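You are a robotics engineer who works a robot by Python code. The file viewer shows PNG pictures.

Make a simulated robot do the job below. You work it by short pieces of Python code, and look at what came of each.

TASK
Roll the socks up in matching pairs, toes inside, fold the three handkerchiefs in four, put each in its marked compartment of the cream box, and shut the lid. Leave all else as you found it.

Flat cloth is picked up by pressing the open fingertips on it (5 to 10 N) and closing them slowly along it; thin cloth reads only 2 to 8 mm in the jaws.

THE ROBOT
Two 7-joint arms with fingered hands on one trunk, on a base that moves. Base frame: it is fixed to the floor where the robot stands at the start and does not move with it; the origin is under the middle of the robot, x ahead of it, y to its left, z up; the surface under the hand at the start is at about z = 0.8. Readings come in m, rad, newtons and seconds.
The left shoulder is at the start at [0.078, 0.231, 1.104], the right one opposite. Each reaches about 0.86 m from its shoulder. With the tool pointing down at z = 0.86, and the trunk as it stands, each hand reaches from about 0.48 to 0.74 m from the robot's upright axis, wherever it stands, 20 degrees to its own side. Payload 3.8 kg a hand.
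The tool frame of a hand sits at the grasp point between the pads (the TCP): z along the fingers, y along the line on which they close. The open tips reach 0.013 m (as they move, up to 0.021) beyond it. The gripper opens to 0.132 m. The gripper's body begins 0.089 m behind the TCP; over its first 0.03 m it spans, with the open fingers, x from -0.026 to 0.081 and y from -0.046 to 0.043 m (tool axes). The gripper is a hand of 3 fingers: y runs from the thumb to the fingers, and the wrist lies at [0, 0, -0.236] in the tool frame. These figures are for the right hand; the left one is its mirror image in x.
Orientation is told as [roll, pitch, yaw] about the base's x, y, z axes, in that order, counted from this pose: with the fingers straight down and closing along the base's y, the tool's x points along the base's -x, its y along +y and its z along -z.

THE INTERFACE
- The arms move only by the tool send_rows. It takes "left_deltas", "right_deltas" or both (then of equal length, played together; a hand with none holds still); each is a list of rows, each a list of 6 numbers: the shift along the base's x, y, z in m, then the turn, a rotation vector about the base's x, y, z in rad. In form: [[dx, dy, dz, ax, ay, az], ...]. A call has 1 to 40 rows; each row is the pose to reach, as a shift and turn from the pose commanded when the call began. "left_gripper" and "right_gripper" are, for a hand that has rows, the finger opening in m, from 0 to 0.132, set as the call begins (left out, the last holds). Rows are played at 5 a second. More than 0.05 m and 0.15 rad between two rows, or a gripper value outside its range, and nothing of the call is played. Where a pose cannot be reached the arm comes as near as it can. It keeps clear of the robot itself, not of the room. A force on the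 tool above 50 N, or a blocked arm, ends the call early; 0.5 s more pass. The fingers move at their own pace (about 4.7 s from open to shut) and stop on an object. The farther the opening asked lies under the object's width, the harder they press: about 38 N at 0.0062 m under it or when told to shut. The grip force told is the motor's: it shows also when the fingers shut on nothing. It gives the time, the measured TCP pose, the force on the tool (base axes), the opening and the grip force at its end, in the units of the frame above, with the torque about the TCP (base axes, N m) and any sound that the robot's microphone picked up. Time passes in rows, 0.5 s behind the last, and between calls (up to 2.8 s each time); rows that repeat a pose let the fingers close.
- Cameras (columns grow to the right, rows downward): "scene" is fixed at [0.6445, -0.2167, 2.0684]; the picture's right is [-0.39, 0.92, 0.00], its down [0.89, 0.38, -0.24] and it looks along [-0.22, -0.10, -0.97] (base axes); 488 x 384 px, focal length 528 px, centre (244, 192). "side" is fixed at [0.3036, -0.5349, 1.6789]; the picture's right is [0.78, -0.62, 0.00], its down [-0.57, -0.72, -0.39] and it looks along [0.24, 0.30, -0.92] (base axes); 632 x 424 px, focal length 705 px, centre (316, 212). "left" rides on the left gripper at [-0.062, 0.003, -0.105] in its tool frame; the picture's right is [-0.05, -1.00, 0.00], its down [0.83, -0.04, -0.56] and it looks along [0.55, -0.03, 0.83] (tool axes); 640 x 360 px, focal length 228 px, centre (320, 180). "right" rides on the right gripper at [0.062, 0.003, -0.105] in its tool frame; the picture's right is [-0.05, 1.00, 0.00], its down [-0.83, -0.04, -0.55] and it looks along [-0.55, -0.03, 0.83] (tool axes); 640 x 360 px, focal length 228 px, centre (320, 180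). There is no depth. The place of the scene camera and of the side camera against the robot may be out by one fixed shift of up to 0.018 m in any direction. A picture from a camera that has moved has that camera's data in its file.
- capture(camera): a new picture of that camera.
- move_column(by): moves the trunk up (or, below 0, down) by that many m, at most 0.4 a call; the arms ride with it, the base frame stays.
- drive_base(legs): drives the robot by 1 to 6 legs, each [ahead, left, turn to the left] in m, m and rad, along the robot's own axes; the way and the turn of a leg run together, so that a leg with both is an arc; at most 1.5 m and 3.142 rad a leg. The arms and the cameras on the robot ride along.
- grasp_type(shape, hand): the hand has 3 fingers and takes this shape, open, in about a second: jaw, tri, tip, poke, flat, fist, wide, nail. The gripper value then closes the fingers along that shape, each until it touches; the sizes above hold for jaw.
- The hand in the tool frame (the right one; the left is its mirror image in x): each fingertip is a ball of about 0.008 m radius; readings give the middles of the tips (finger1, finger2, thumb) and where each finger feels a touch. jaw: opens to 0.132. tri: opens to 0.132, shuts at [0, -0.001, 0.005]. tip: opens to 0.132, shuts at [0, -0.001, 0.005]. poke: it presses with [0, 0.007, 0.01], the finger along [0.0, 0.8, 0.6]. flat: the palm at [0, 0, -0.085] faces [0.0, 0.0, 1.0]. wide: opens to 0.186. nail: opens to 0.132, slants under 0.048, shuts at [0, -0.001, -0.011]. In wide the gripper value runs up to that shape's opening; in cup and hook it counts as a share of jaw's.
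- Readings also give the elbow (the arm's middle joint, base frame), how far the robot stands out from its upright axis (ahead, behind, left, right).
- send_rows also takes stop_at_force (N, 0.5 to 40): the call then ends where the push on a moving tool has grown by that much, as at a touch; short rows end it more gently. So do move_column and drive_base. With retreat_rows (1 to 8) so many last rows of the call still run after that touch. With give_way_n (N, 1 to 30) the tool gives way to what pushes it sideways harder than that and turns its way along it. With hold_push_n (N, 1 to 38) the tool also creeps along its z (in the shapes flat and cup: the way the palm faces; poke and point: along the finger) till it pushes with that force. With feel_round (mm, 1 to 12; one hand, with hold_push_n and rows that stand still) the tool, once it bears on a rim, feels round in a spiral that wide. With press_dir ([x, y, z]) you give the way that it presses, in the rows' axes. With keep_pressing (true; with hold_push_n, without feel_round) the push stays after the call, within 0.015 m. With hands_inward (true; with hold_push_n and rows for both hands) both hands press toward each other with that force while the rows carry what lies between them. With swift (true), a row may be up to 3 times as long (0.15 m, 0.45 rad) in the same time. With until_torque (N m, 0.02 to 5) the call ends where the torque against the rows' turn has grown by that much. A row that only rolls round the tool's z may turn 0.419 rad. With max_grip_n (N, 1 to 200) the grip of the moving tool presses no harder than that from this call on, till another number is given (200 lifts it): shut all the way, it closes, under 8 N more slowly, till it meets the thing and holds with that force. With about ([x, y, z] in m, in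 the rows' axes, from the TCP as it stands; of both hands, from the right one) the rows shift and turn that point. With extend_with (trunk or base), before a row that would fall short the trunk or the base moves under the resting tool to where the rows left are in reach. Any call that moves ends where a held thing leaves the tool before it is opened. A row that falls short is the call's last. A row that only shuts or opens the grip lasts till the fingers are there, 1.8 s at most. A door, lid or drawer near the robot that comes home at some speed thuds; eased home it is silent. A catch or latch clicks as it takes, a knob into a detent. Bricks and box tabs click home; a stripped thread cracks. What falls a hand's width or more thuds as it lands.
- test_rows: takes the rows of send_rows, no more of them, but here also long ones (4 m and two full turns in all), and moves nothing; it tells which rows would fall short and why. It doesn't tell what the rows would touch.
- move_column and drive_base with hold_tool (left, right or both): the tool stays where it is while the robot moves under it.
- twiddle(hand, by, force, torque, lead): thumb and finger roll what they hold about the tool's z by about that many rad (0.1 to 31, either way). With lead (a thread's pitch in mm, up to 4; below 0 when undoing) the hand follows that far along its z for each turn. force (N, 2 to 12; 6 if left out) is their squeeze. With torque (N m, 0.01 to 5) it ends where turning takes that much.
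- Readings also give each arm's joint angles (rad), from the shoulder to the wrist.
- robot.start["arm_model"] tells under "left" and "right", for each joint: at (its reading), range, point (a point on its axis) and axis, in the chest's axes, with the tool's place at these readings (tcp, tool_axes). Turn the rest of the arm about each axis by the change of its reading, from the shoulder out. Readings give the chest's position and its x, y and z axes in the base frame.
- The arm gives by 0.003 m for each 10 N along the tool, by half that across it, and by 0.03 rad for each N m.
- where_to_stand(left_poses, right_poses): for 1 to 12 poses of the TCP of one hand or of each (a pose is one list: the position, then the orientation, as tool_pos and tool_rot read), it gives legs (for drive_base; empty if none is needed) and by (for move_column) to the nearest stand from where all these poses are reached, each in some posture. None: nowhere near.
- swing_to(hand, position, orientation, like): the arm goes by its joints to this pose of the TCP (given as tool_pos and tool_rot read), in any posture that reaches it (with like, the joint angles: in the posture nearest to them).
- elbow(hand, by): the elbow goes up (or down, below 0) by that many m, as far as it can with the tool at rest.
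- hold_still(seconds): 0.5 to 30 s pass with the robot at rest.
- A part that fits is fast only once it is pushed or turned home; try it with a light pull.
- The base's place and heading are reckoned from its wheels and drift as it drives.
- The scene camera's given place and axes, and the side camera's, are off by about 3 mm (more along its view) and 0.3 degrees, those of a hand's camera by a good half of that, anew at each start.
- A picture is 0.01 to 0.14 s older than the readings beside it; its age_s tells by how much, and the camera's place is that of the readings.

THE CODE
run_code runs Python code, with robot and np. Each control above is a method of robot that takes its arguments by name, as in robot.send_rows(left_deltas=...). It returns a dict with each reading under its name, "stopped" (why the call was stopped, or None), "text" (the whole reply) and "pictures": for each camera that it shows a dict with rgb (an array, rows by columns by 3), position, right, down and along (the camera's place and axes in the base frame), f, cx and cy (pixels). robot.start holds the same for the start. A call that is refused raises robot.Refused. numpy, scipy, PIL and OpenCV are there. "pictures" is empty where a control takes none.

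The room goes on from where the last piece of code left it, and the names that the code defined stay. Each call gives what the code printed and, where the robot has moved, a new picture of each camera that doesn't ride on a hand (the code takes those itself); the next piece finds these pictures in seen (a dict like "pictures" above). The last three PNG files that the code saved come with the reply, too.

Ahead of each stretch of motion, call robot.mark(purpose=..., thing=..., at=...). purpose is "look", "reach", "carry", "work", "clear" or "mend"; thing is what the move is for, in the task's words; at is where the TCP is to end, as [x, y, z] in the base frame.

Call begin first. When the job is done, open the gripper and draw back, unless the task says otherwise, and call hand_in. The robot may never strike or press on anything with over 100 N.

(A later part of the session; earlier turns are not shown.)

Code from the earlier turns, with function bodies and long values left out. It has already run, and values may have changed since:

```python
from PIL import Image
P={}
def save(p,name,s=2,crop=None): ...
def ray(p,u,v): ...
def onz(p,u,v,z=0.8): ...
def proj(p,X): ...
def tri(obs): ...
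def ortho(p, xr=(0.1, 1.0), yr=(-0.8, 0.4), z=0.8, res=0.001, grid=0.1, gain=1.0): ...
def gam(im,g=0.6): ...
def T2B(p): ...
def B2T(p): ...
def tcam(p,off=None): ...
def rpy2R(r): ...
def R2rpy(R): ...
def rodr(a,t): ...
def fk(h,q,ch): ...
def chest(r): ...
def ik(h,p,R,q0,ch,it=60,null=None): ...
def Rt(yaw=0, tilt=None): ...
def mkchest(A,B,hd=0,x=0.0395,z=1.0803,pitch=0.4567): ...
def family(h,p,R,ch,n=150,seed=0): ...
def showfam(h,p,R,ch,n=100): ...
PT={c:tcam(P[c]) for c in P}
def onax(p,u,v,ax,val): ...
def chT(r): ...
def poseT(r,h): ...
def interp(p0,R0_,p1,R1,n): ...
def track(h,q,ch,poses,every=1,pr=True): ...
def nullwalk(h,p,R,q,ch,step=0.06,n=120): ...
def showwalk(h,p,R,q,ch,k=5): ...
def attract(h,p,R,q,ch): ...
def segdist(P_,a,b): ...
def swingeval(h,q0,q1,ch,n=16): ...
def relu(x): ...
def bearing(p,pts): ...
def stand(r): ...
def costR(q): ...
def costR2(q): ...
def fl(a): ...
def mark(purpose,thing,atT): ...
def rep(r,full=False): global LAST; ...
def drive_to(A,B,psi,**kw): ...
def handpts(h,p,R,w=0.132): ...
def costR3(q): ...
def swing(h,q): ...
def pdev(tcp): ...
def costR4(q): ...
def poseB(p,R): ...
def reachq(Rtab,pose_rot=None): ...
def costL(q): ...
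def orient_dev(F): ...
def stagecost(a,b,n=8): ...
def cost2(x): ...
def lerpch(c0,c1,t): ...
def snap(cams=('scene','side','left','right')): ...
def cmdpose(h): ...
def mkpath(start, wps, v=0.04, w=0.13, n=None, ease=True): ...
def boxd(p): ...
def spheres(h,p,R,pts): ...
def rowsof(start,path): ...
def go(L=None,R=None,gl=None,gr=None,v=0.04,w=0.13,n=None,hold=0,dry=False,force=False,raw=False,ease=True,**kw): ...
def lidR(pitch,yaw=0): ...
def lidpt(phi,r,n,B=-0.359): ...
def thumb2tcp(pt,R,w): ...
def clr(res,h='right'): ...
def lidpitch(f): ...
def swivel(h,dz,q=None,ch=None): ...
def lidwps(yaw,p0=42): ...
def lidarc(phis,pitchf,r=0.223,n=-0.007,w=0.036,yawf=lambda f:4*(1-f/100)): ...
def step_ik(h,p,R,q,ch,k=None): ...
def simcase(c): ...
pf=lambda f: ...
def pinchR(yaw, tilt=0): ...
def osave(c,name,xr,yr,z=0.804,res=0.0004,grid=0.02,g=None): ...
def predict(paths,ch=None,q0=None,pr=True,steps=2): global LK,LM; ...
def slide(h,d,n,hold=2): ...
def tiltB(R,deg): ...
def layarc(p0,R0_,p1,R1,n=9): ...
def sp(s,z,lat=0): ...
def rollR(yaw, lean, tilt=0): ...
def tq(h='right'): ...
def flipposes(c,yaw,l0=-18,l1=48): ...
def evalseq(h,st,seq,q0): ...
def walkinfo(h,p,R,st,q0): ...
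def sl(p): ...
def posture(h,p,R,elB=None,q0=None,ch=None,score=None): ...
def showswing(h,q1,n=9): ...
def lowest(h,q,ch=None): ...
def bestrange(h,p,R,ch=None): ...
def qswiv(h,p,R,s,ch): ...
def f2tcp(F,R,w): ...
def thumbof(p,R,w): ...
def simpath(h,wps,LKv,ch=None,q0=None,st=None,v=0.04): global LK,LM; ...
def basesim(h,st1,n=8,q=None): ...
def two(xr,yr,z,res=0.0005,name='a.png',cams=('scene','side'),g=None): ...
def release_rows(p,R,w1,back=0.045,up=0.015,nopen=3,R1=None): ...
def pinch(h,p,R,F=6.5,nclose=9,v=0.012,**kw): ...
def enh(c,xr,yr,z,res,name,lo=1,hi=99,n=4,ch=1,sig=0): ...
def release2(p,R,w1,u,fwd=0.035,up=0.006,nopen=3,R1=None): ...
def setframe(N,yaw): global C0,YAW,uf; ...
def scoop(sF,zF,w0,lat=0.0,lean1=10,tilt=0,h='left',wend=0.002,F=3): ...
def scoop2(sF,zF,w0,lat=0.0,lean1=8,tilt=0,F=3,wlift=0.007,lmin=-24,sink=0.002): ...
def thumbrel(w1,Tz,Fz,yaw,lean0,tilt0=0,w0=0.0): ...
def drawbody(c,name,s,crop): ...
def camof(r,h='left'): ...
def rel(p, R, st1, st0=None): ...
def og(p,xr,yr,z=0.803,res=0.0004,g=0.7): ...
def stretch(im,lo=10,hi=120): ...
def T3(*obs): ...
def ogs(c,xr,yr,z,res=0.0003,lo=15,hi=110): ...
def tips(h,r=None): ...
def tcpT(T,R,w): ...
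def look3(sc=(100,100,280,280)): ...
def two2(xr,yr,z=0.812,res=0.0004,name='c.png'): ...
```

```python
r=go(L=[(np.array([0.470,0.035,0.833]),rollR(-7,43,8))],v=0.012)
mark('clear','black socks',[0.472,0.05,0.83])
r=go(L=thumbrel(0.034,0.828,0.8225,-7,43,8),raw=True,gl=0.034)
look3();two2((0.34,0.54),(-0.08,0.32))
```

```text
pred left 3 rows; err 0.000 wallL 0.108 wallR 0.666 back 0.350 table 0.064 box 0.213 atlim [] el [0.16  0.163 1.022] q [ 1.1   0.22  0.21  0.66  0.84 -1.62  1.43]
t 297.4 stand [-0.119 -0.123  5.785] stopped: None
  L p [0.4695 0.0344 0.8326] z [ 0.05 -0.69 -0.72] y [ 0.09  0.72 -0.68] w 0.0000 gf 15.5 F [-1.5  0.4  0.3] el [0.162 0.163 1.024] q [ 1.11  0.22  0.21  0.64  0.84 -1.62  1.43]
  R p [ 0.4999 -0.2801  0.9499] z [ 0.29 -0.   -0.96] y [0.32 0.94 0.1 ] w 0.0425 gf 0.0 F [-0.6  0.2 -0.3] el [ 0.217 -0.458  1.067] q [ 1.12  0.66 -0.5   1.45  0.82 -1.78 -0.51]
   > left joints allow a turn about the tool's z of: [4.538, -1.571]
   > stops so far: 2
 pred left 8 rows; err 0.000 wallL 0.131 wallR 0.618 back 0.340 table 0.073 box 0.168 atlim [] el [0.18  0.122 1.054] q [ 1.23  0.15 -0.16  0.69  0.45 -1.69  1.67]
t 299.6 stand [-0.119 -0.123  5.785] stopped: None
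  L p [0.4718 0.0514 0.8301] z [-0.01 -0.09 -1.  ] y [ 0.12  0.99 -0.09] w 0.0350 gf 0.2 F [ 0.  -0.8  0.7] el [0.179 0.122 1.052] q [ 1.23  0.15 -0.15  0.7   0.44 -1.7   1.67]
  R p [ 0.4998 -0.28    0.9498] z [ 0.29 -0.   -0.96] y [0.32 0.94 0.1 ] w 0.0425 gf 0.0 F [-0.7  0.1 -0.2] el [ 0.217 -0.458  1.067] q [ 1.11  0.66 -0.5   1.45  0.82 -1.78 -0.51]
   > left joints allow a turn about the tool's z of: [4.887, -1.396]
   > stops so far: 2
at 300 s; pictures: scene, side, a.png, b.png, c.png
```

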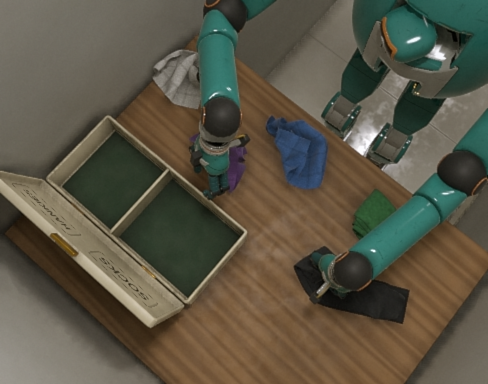

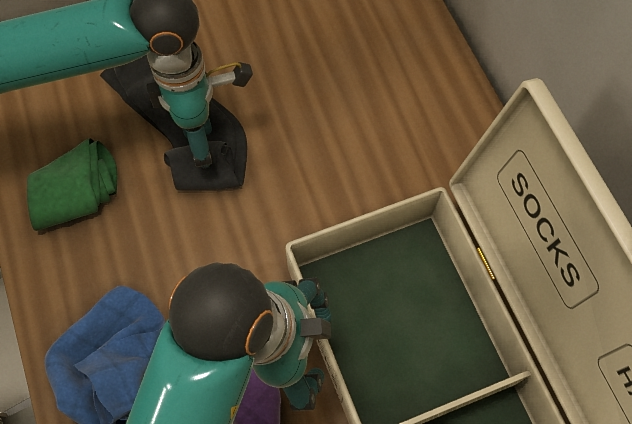

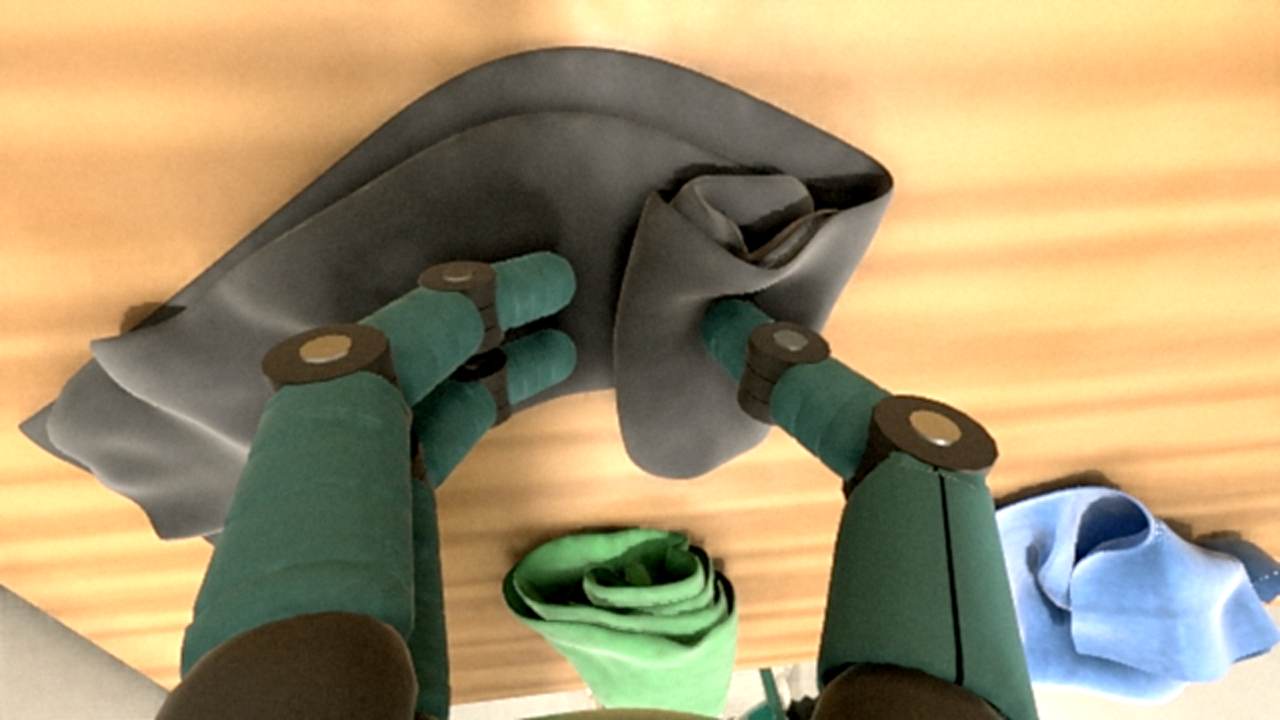

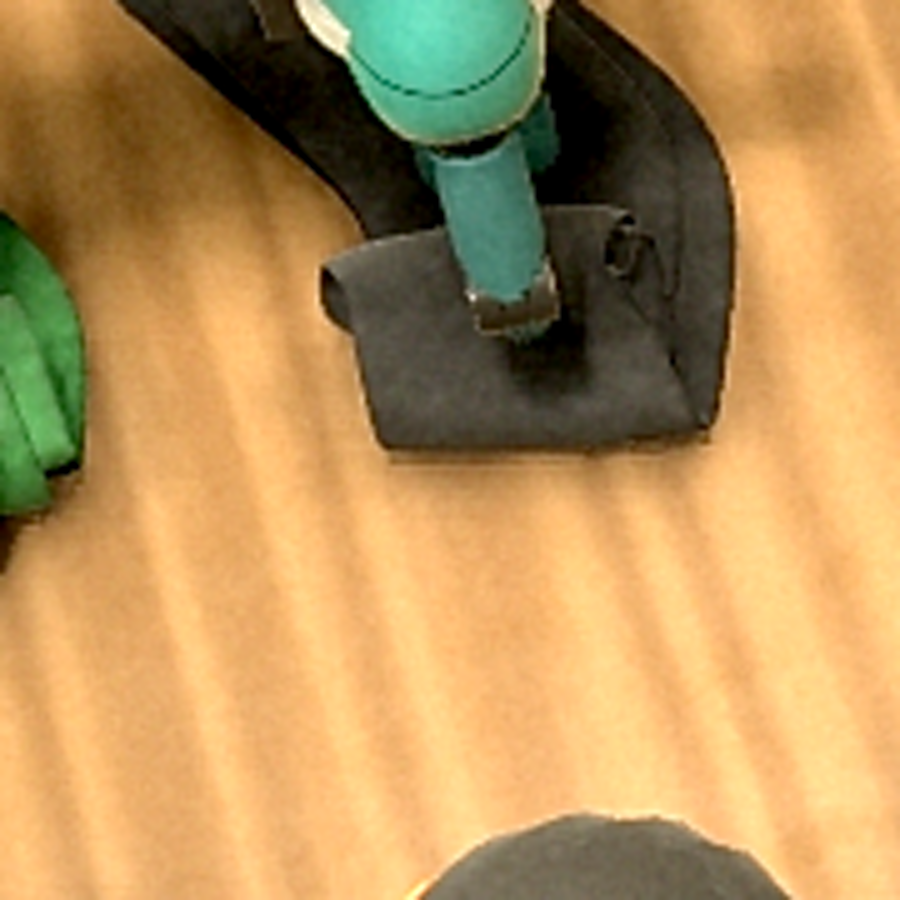

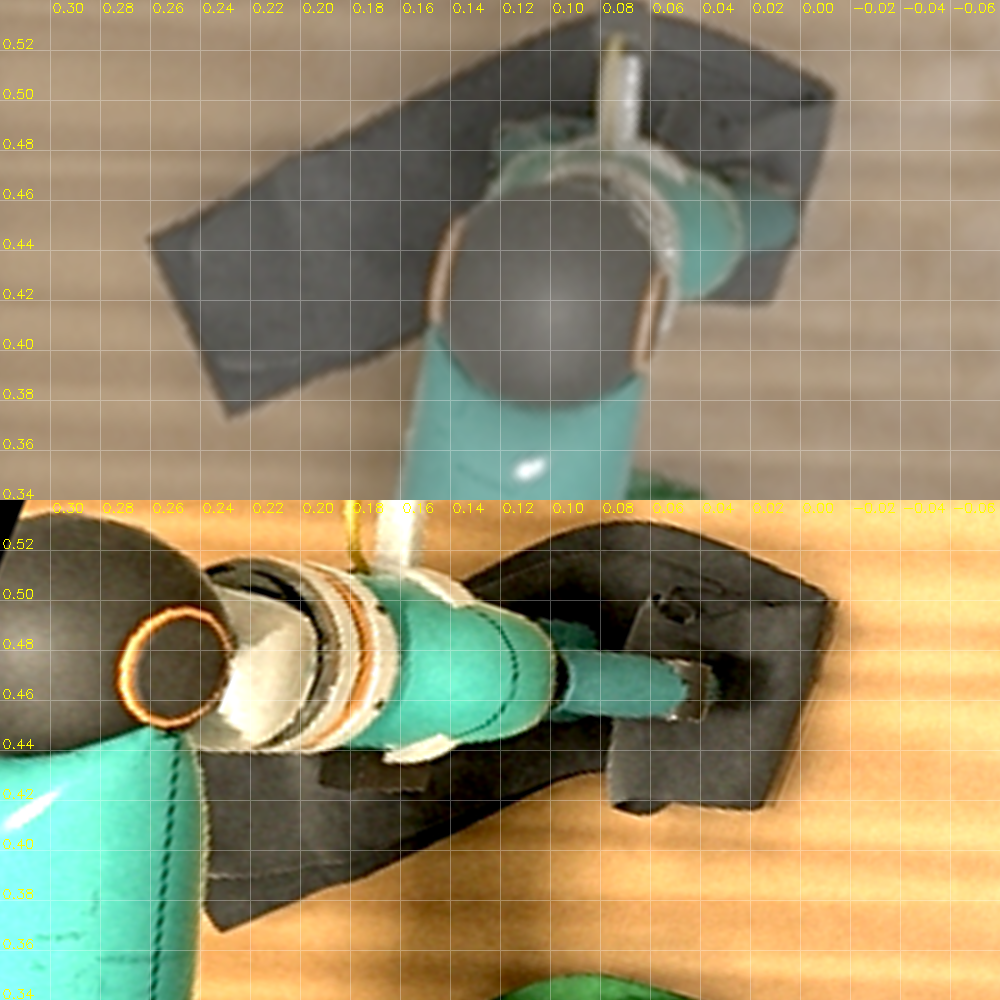

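```python
setframe((0.465,-0.005),-16)
mark('reach','black socks: rear edge of the roll',sp(0.012,0.824))
r=go(L=[(np.array([0.472,0.046,0.855]),rollR(-10,2,1)),(sp(0.012,0.860),rollR(-16,-14,2))],v=0.02,w=0.1)
look3()
Image.fromarray(ogs('left',(0.38,0.56),(-0.05,0.15),0.815,0.00022,5,100)).save('c.png')
```

```text
pred left 6 rows; err 0.000 wallL 0.167 wallR 0.504 back 0.341 table 0.099 box 0.112 atlim [] el [0.177 0.082 1.052] q [ 1.26  0.05 -0.38  0.83  0.26 -1.79  1.73]
t 301.2 stand [-0.119 -0.123  5.785] stopped: None
  L p [0.4679 0.0061 0.8599] z [ 0.1   0.23 -0.97] y [0.27 0.93 0.25] w 0.0347 gf 0.0 F [ 0.3 -0.3  0.4] el [0.176 0.081 1.051] q [ 1.26  0.04 -0.38  0.83  0.25 -1.8   1.73]
  R p [ 0.4999 -0.28    0.95  ] z [ 0.29 -0.   -0.96] y [0.32 0.94 0.1 ] w 0.0425 gf 0.2 F [-0.5  0.2 -0.1] el [ 0.217 -0.458  1.067] q [ 1.12  0.66 -0.5   1.45  0.82 -1.78 -0.51]
   > left joints allow a turn about the tool's z of: [5.061, -1.396]
   > stops so far: 2
at 301 s; pictures: scene, side, a.png, b.png, c.png
```

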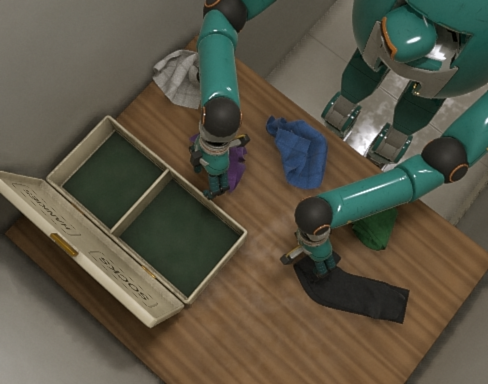

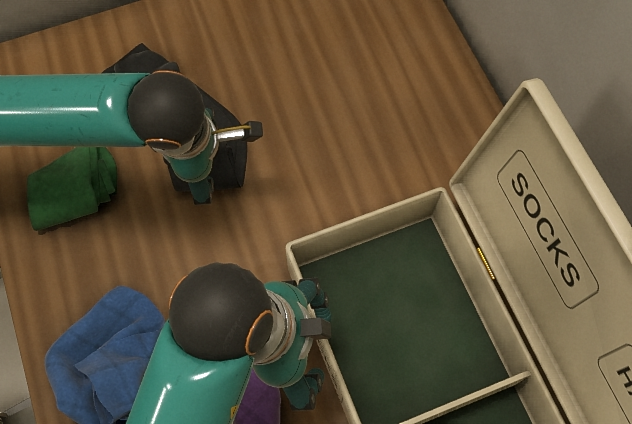

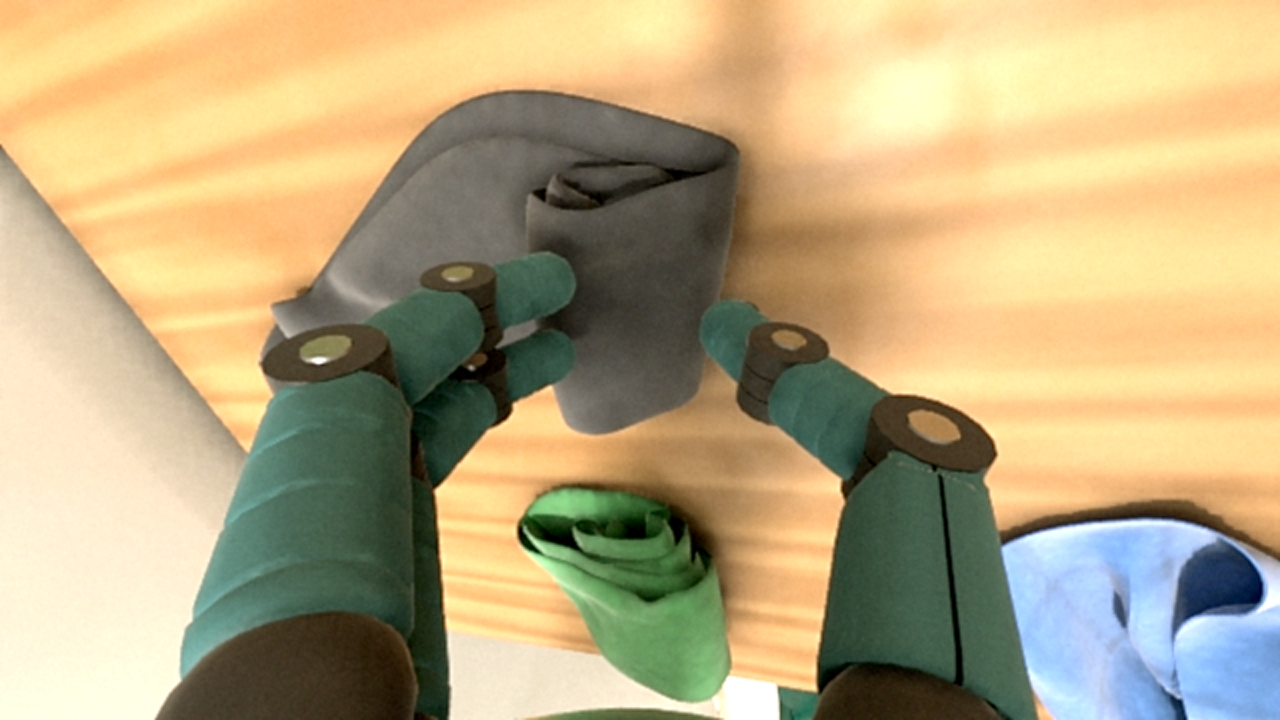

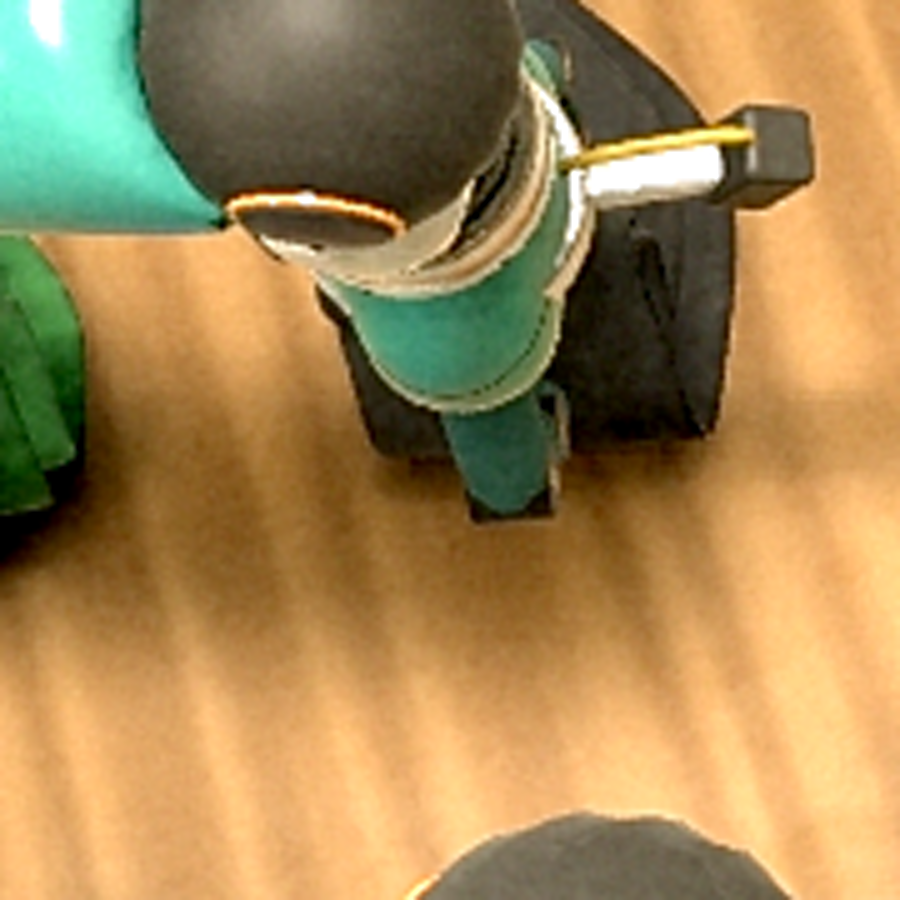

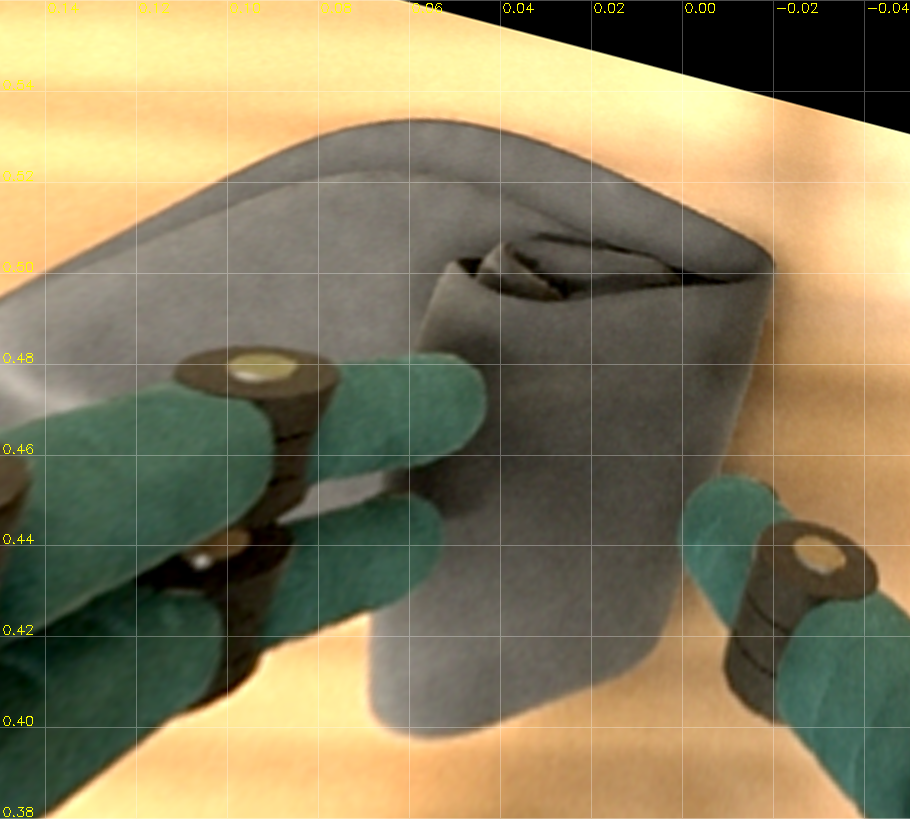

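```python
setframe((0.4615,-0.0098),-16)
mark('work','black socks: third turn',[0.469,0.034,0.837])
r=scoop2(0.036,0.8242,0.0347,lat=0.002);print(tips('left'))
look3()
```

```text
lean0 -13.8 thumb [-0.0145  0.002 ]
 pred left 4 rows; err 0.000 wallL 0.202 wallR 0.495 back 0.357 table 0.082 box 0.086 atlim [] el [0.177 0.065 1.056] q [ 1.28  0.   -0.38  0.66  0.25 -1.69  1.73]
t 302.6 stand [-0.119 -0.123  5.785] stopped: None
  L p [ 4.658e-01 -5.000e-04  8.254e-01] z [ 0.07  0.23 -0.97] y [0.27 0.93 0.24] w 0.0340 gf 0.0 F [0.3 0.2 2.1] el [0.176 0.066 1.055] q [ 1.27  0.   -0.37  0.67  0.25 -1.7   1.72]
  R p [ 0.4998 -0.28    0.95  ] z [ 0.29 -0.   -0.96] y [0.32 0.94 0.1 ] w 0.0425 gf 0.1 F [-0.4  0.1 -0.3] el [ 0.217 -0.458  1.067] q [ 1.11  0.66 -0.5   1.45  0.82 -1.78 -0.51]
   > left joints allow a turn about the tool's z of: [4.887, -1.396]
   > stops so far: 2
 pred left 2 rows; err 0.000 wallL 0.208 wallR 0.496 back 0.357 table 0.082 box 0.086 atlim [] el [0.176 0.066 1.055] q [ 1.28  0.   -0.37  0.66  0.25 -1.69  1.72]
t 303.2 stand [-0.119 -0.123  5.785] stopped: None
  L p [ 4.659e-01 -1.000e-04  8.248e-01] z [ 0.07  0.23 -0.97] y [0.27 0.93 0.24] w 0.0340 gf 0.0 F [0.3 0.2 2.7] el [0.176 0.066 1.054] q [ 1.27  0.   -0.37  0.68  0.24 -1.7   1.72]
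  R p [ 0.4997 -0.28    0.9497] z [ 0.29 -0.   -0.96] y [0.32 0.94 0.1 ] w 0.0425 gf 0.1 F [-0.3  0.1 -0.2] el [ 0.217 -0.458  1.067] q [ 1.11  0.66 -0.5   1.45  0.82 -1.78 -0.51]
   > left_mean force: [0.37, -0.02, 2.47]
   > right_mean force: [-0.42, 0.23, -0.23]
   > left joints allow a turn about the tool's z of: [4.887, -1.396]
   > stops so far: 2
[-0.07   0.058  0.004] []
F0 [0.4732 0.0247 0.8259] thumb [ 0.459  -0.0237  0.8147]
 pred left 9 rows; err 0.000 wallL 0.186 wallR 0.470 back 0.340 table 0.075 box 0.078 atlim [] el [0.186 0.104 1.069] q [ 1.29  0.11 -0.15  0.58  0.49 -1.66  1.52]
t 305.5 stand [-0.119 -0.123  5.785] stopped: None
  L p [0.471  0.0173 0.8318] z [-0.04 -0.14 -0.99] y [ 0.27  0.95 -0.14] w 0.0000 gf 15.1 F [-0.   1.   2.8] el [0.187 0.103 1.071] q [ 1.3   0.11 -0.13  0.57  0.48 -1.66  1.52]
  R p [ 0.4997 -0.28    0.9497] z [ 0.29 -0.   -0.96] y [0.32 0.94 0.1 ] w 0.0425 gf 0.0 F [-0.3  0.1 -0.3] el [ 0.217 -0.458  1.067] q [ 1.11  0.66 -0.5   1.45  0.82 -1.78 -0.51]
   > left joints allow a turn about the tool's z of: [4.538, -1.571]
   > stops so far: 2
['left_fingertips: [[-0.0117, 0.0077, 0.0055], [0.0115, 0.0105, 0.0047], [-0.0006, -0.0103, 0.0045]]']
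at 306 s; pictures: scene, side, a.png, b.png
```

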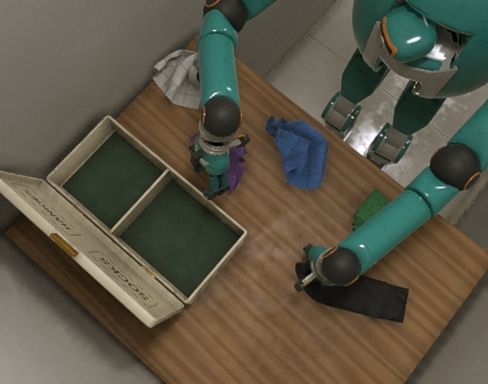

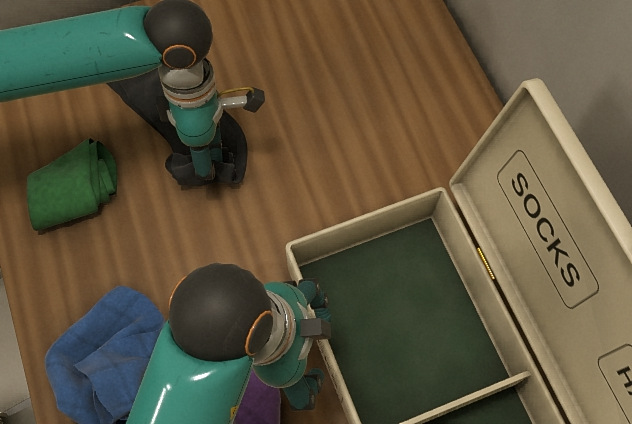

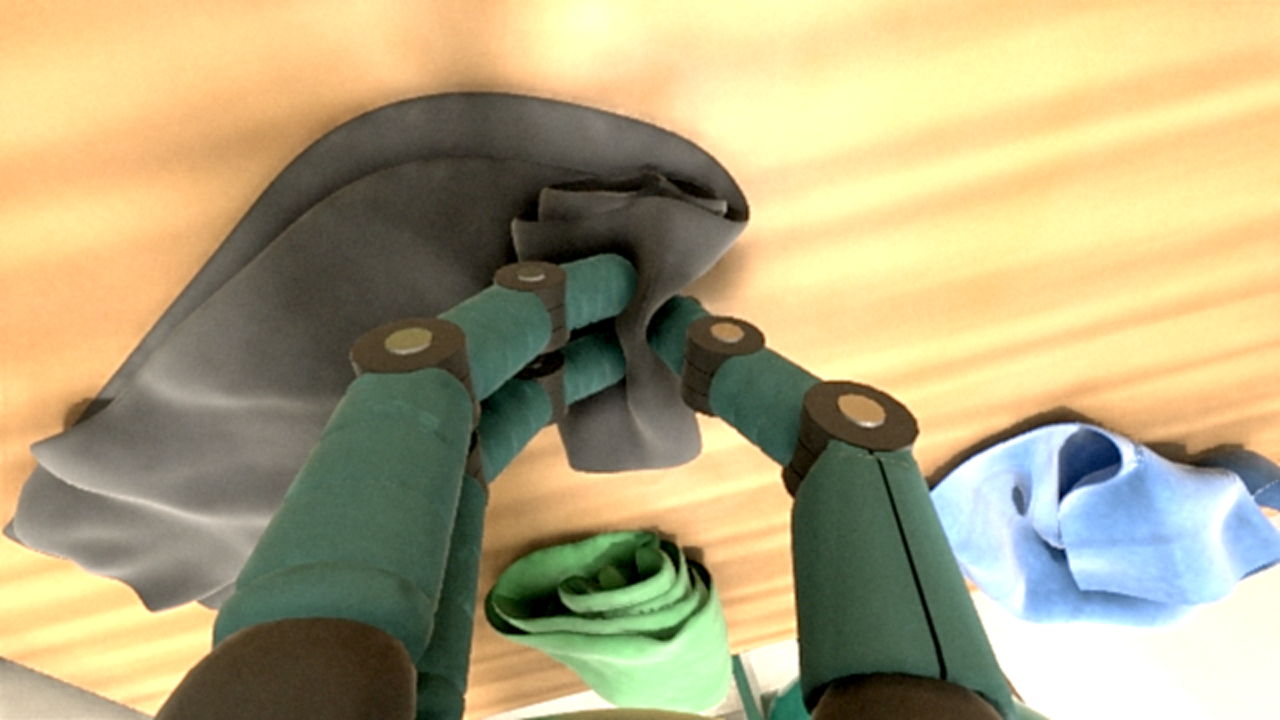

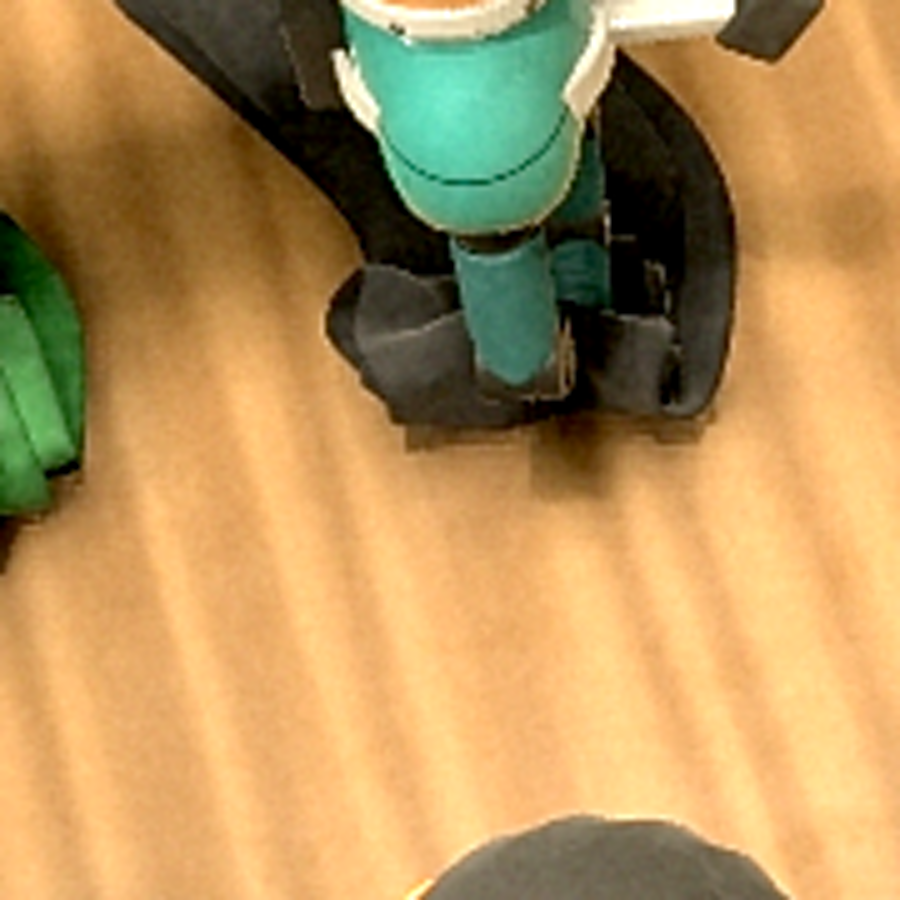

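```python
r=go(L=[(np.array([0.465,-0.003,0.854]),rollR(-13,12,1)),(np.array([0.462,-0.021,0.868]),rollR(-9,22,2)),(np.array([0.467,0.014,0.860]),rollR(-1,37,3)),(np.array([0.471,0.036,0.839]),rollR(6,45,3))],v=0.016,w=0.09)
look3();two2((0.34,0.54),(-0.08,0.32))
```

```text
pred left 11 rows; err 0.000 wallL 0.104 wallR 0.575 back 0.342 table 0.068 box 0.139 atlim [] el [0.145 0.157 0.998] q [ 1.03  0.17  0.28  0.82  0.79 -1.63  1.63]
t 308.4 stand [-0.119 -0.123  5.785] stopped: None
  L p [0.4708 0.0365 0.8399] z [ 0.13 -0.7  -0.71] y [-0.08  0.7  -0.71] w 0.0000 gf 15.2 F [-1.2  0.5  0. ] el [0.144 0.157 0.997] q [ 1.02  0.17  0.29  0.84  0.78 -1.64  1.64]
  R p [ 0.4999 -0.2802  0.95  ] z [ 0.29 -0.   -0.96] y [0.32 0.94 0.1 ] w 0.0425 gf 0.2 F [-0.3  0.  -0.4] el [ 0.217 -0.458  1.067] q [ 1.12  0.66 -0.5   1.45  0.82 -1.78 -0.51]
   > left joints allow a turn about the tool's z of: [4.712, -1.571]
   > stops so far: 2
at 309 s; pictures: scene, side, a.png, b.png, c.png
```

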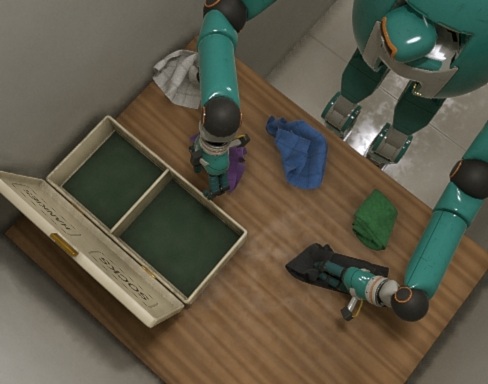

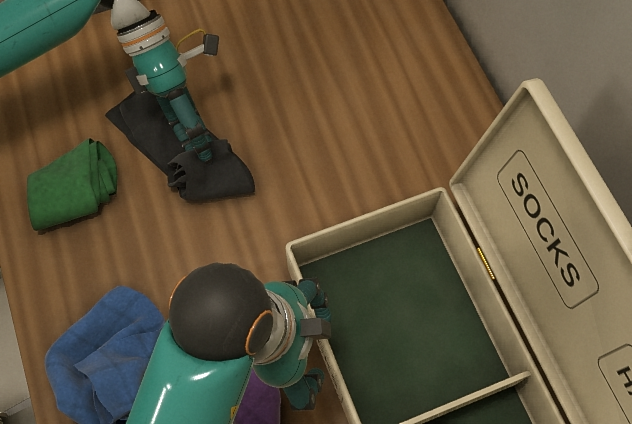

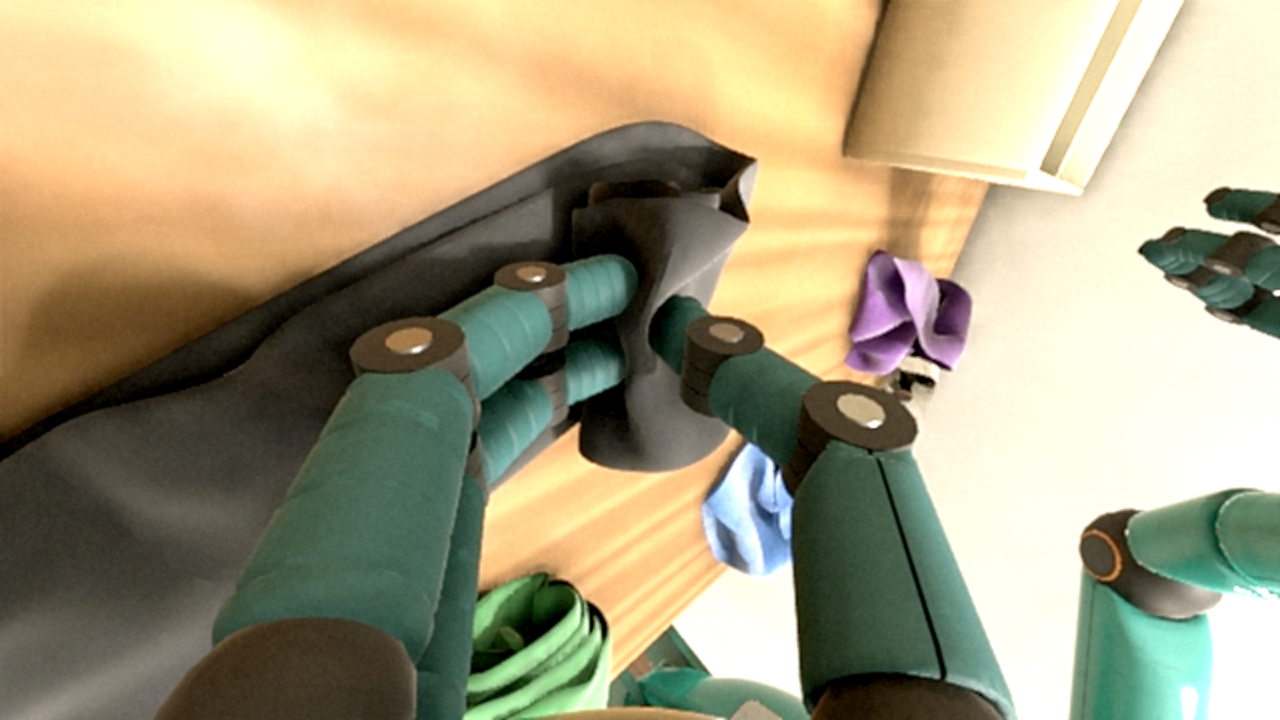

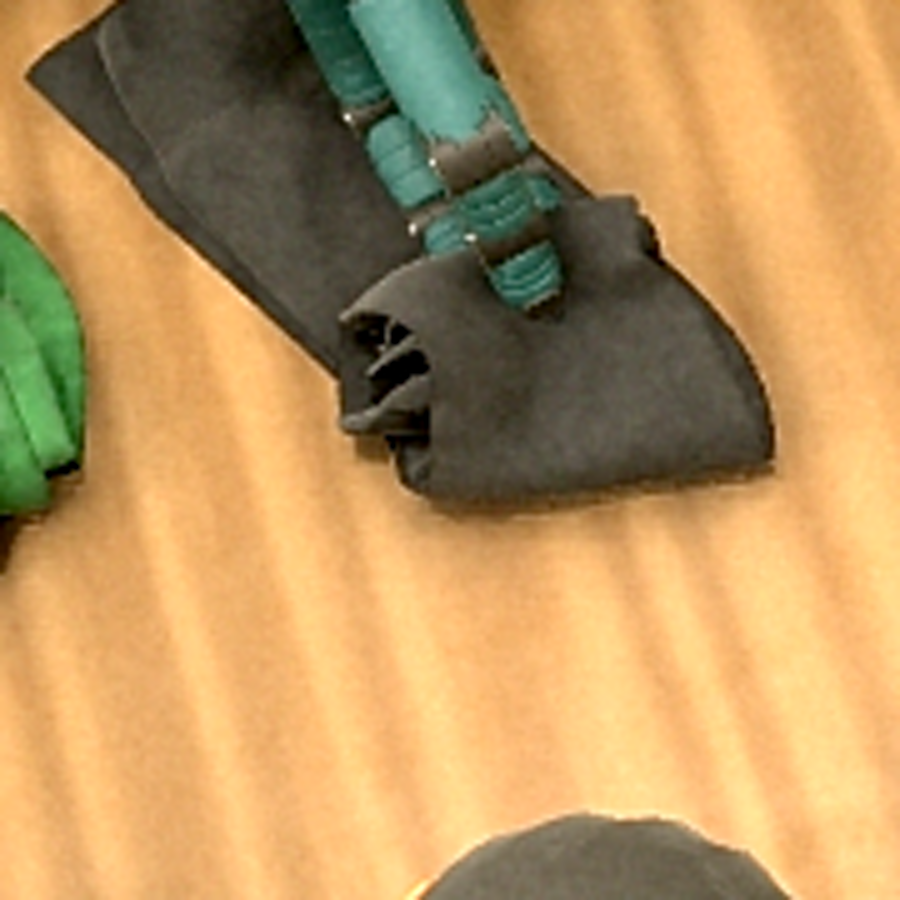

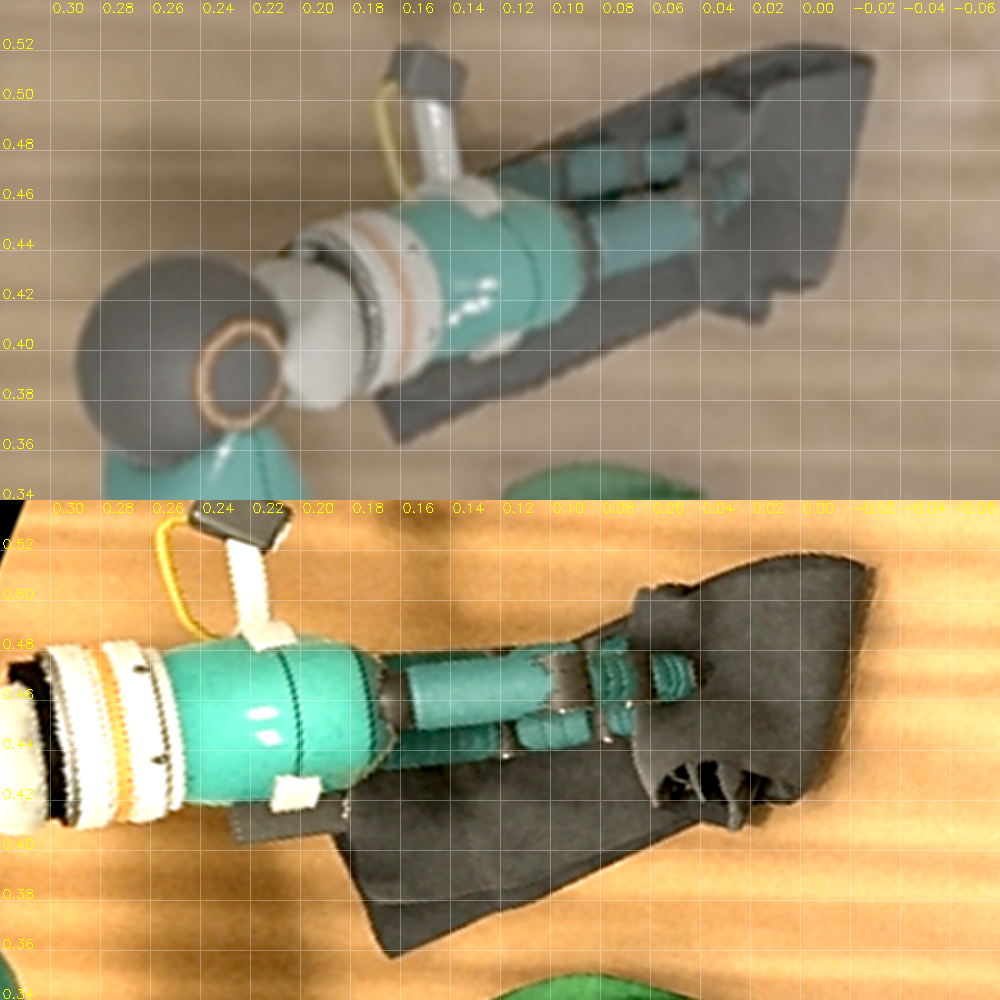

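```python
mark('clear','black socks',[0.467,0.055,0.835])
r=go(L=thumbrel(0.039,0.833,0.825,9,45,3),raw=True,gl=0.039)
snap(['left']);save(stretch(P['left']['rgb'],5,110),'b.png',2)
setframe((0.473,-0.02),-12)
mark('reach','black socks: rear edge of the roll',sp(0.012,0.826))
r=go(L=[(np.array([0.468,0.046,0.861]),rollR(4,2,1)),(sp(0.014,0.865),rollR(-10,-15,2))],v=0.022,w=0.1)
snap(['left','side','scene']);save(stretch(P['left']['rgb'],5,110),'a.png',2)
Image.fromarray(ogs('left',(0.36,0.56),(-0.06,0.2),0.817,0.00025,5,100)).save('c.png')
```

```text
pred left 8 rows; err 0.000 wallL 0.105 wallR 0.626 back 0.348 table 0.066 box 0.178 atlim [] el [0.17  0.126 1.033] q [ 1.16  0.14 -0.05  0.82  0.38 -1.75  1.92]
t 311.1 stand [-0.119 -0.123  5.785] stopped: None
  L p [0.4682 0.0556 0.8339] z [ 0.02 -0.12 -0.99] y [-0.15  0.98 -0.12] w 0.0398 gf 0.1 F [-0.3 -0.4  0.7] el [0.17  0.126 1.033] q [ 1.17  0.14 -0.05  0.82  0.37 -1.75  1.91]
  R p [ 0.4998 -0.28    0.9499] z [ 0.29 -0.   -0.96] y [0.32 0.94 0.1 ] w 0.0425 gf 0.2 F [-0.2  0.  -0.2] el [ 0.217 -0.458  1.067] q [ 1.12  0.66 -0.5   1.45  0.82 -1.78 -0.51]
   > left joints allow a turn about the tool's z of: [5.061, -1.222]
   > stops so far: 2
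 pred left 7 rows; err 0.000 wallL 0.166 wallR 0.485 back 0.347 table 0.104 box 0.101 atlim [] el [0.184 0.056 1.078] q [ 1.35 -0.01 -0.33  0.64  0.21 -1.75  1.81]
t 313.3 stand [-0.119 -0.123  5.785] stopped: None
  L p [ 0.4756 -0.007   0.8657] z [ 0.08  0.26 -0.96] y [0.17 0.95 0.27] w 0.0398 gf 0.1 F [ 0.4 -0.2  0.2] el [0.183 0.054 1.079] q [ 1.36 -0.02 -0.32  0.64  0.19 -1.75  1.81]
  R p [ 0.4999 -0.28    0.95  ] z [ 0.29 -0.   -0.96] y [0.32 0.94 0.1 ] w 0.0425 gf 0.2 F [-0.3  0.2 -0.2] el [ 0.217 -0.458  1.067] q [ 1.12  0.66 -0.5   1.45  0.82 -1.78 -0.51]
   > left joints allow a turn about the tool's z of: [5.061, -1.222]
   > stops so far: 2
at 313 s; pictures: scene, side, b.png, a.png, c.png
```

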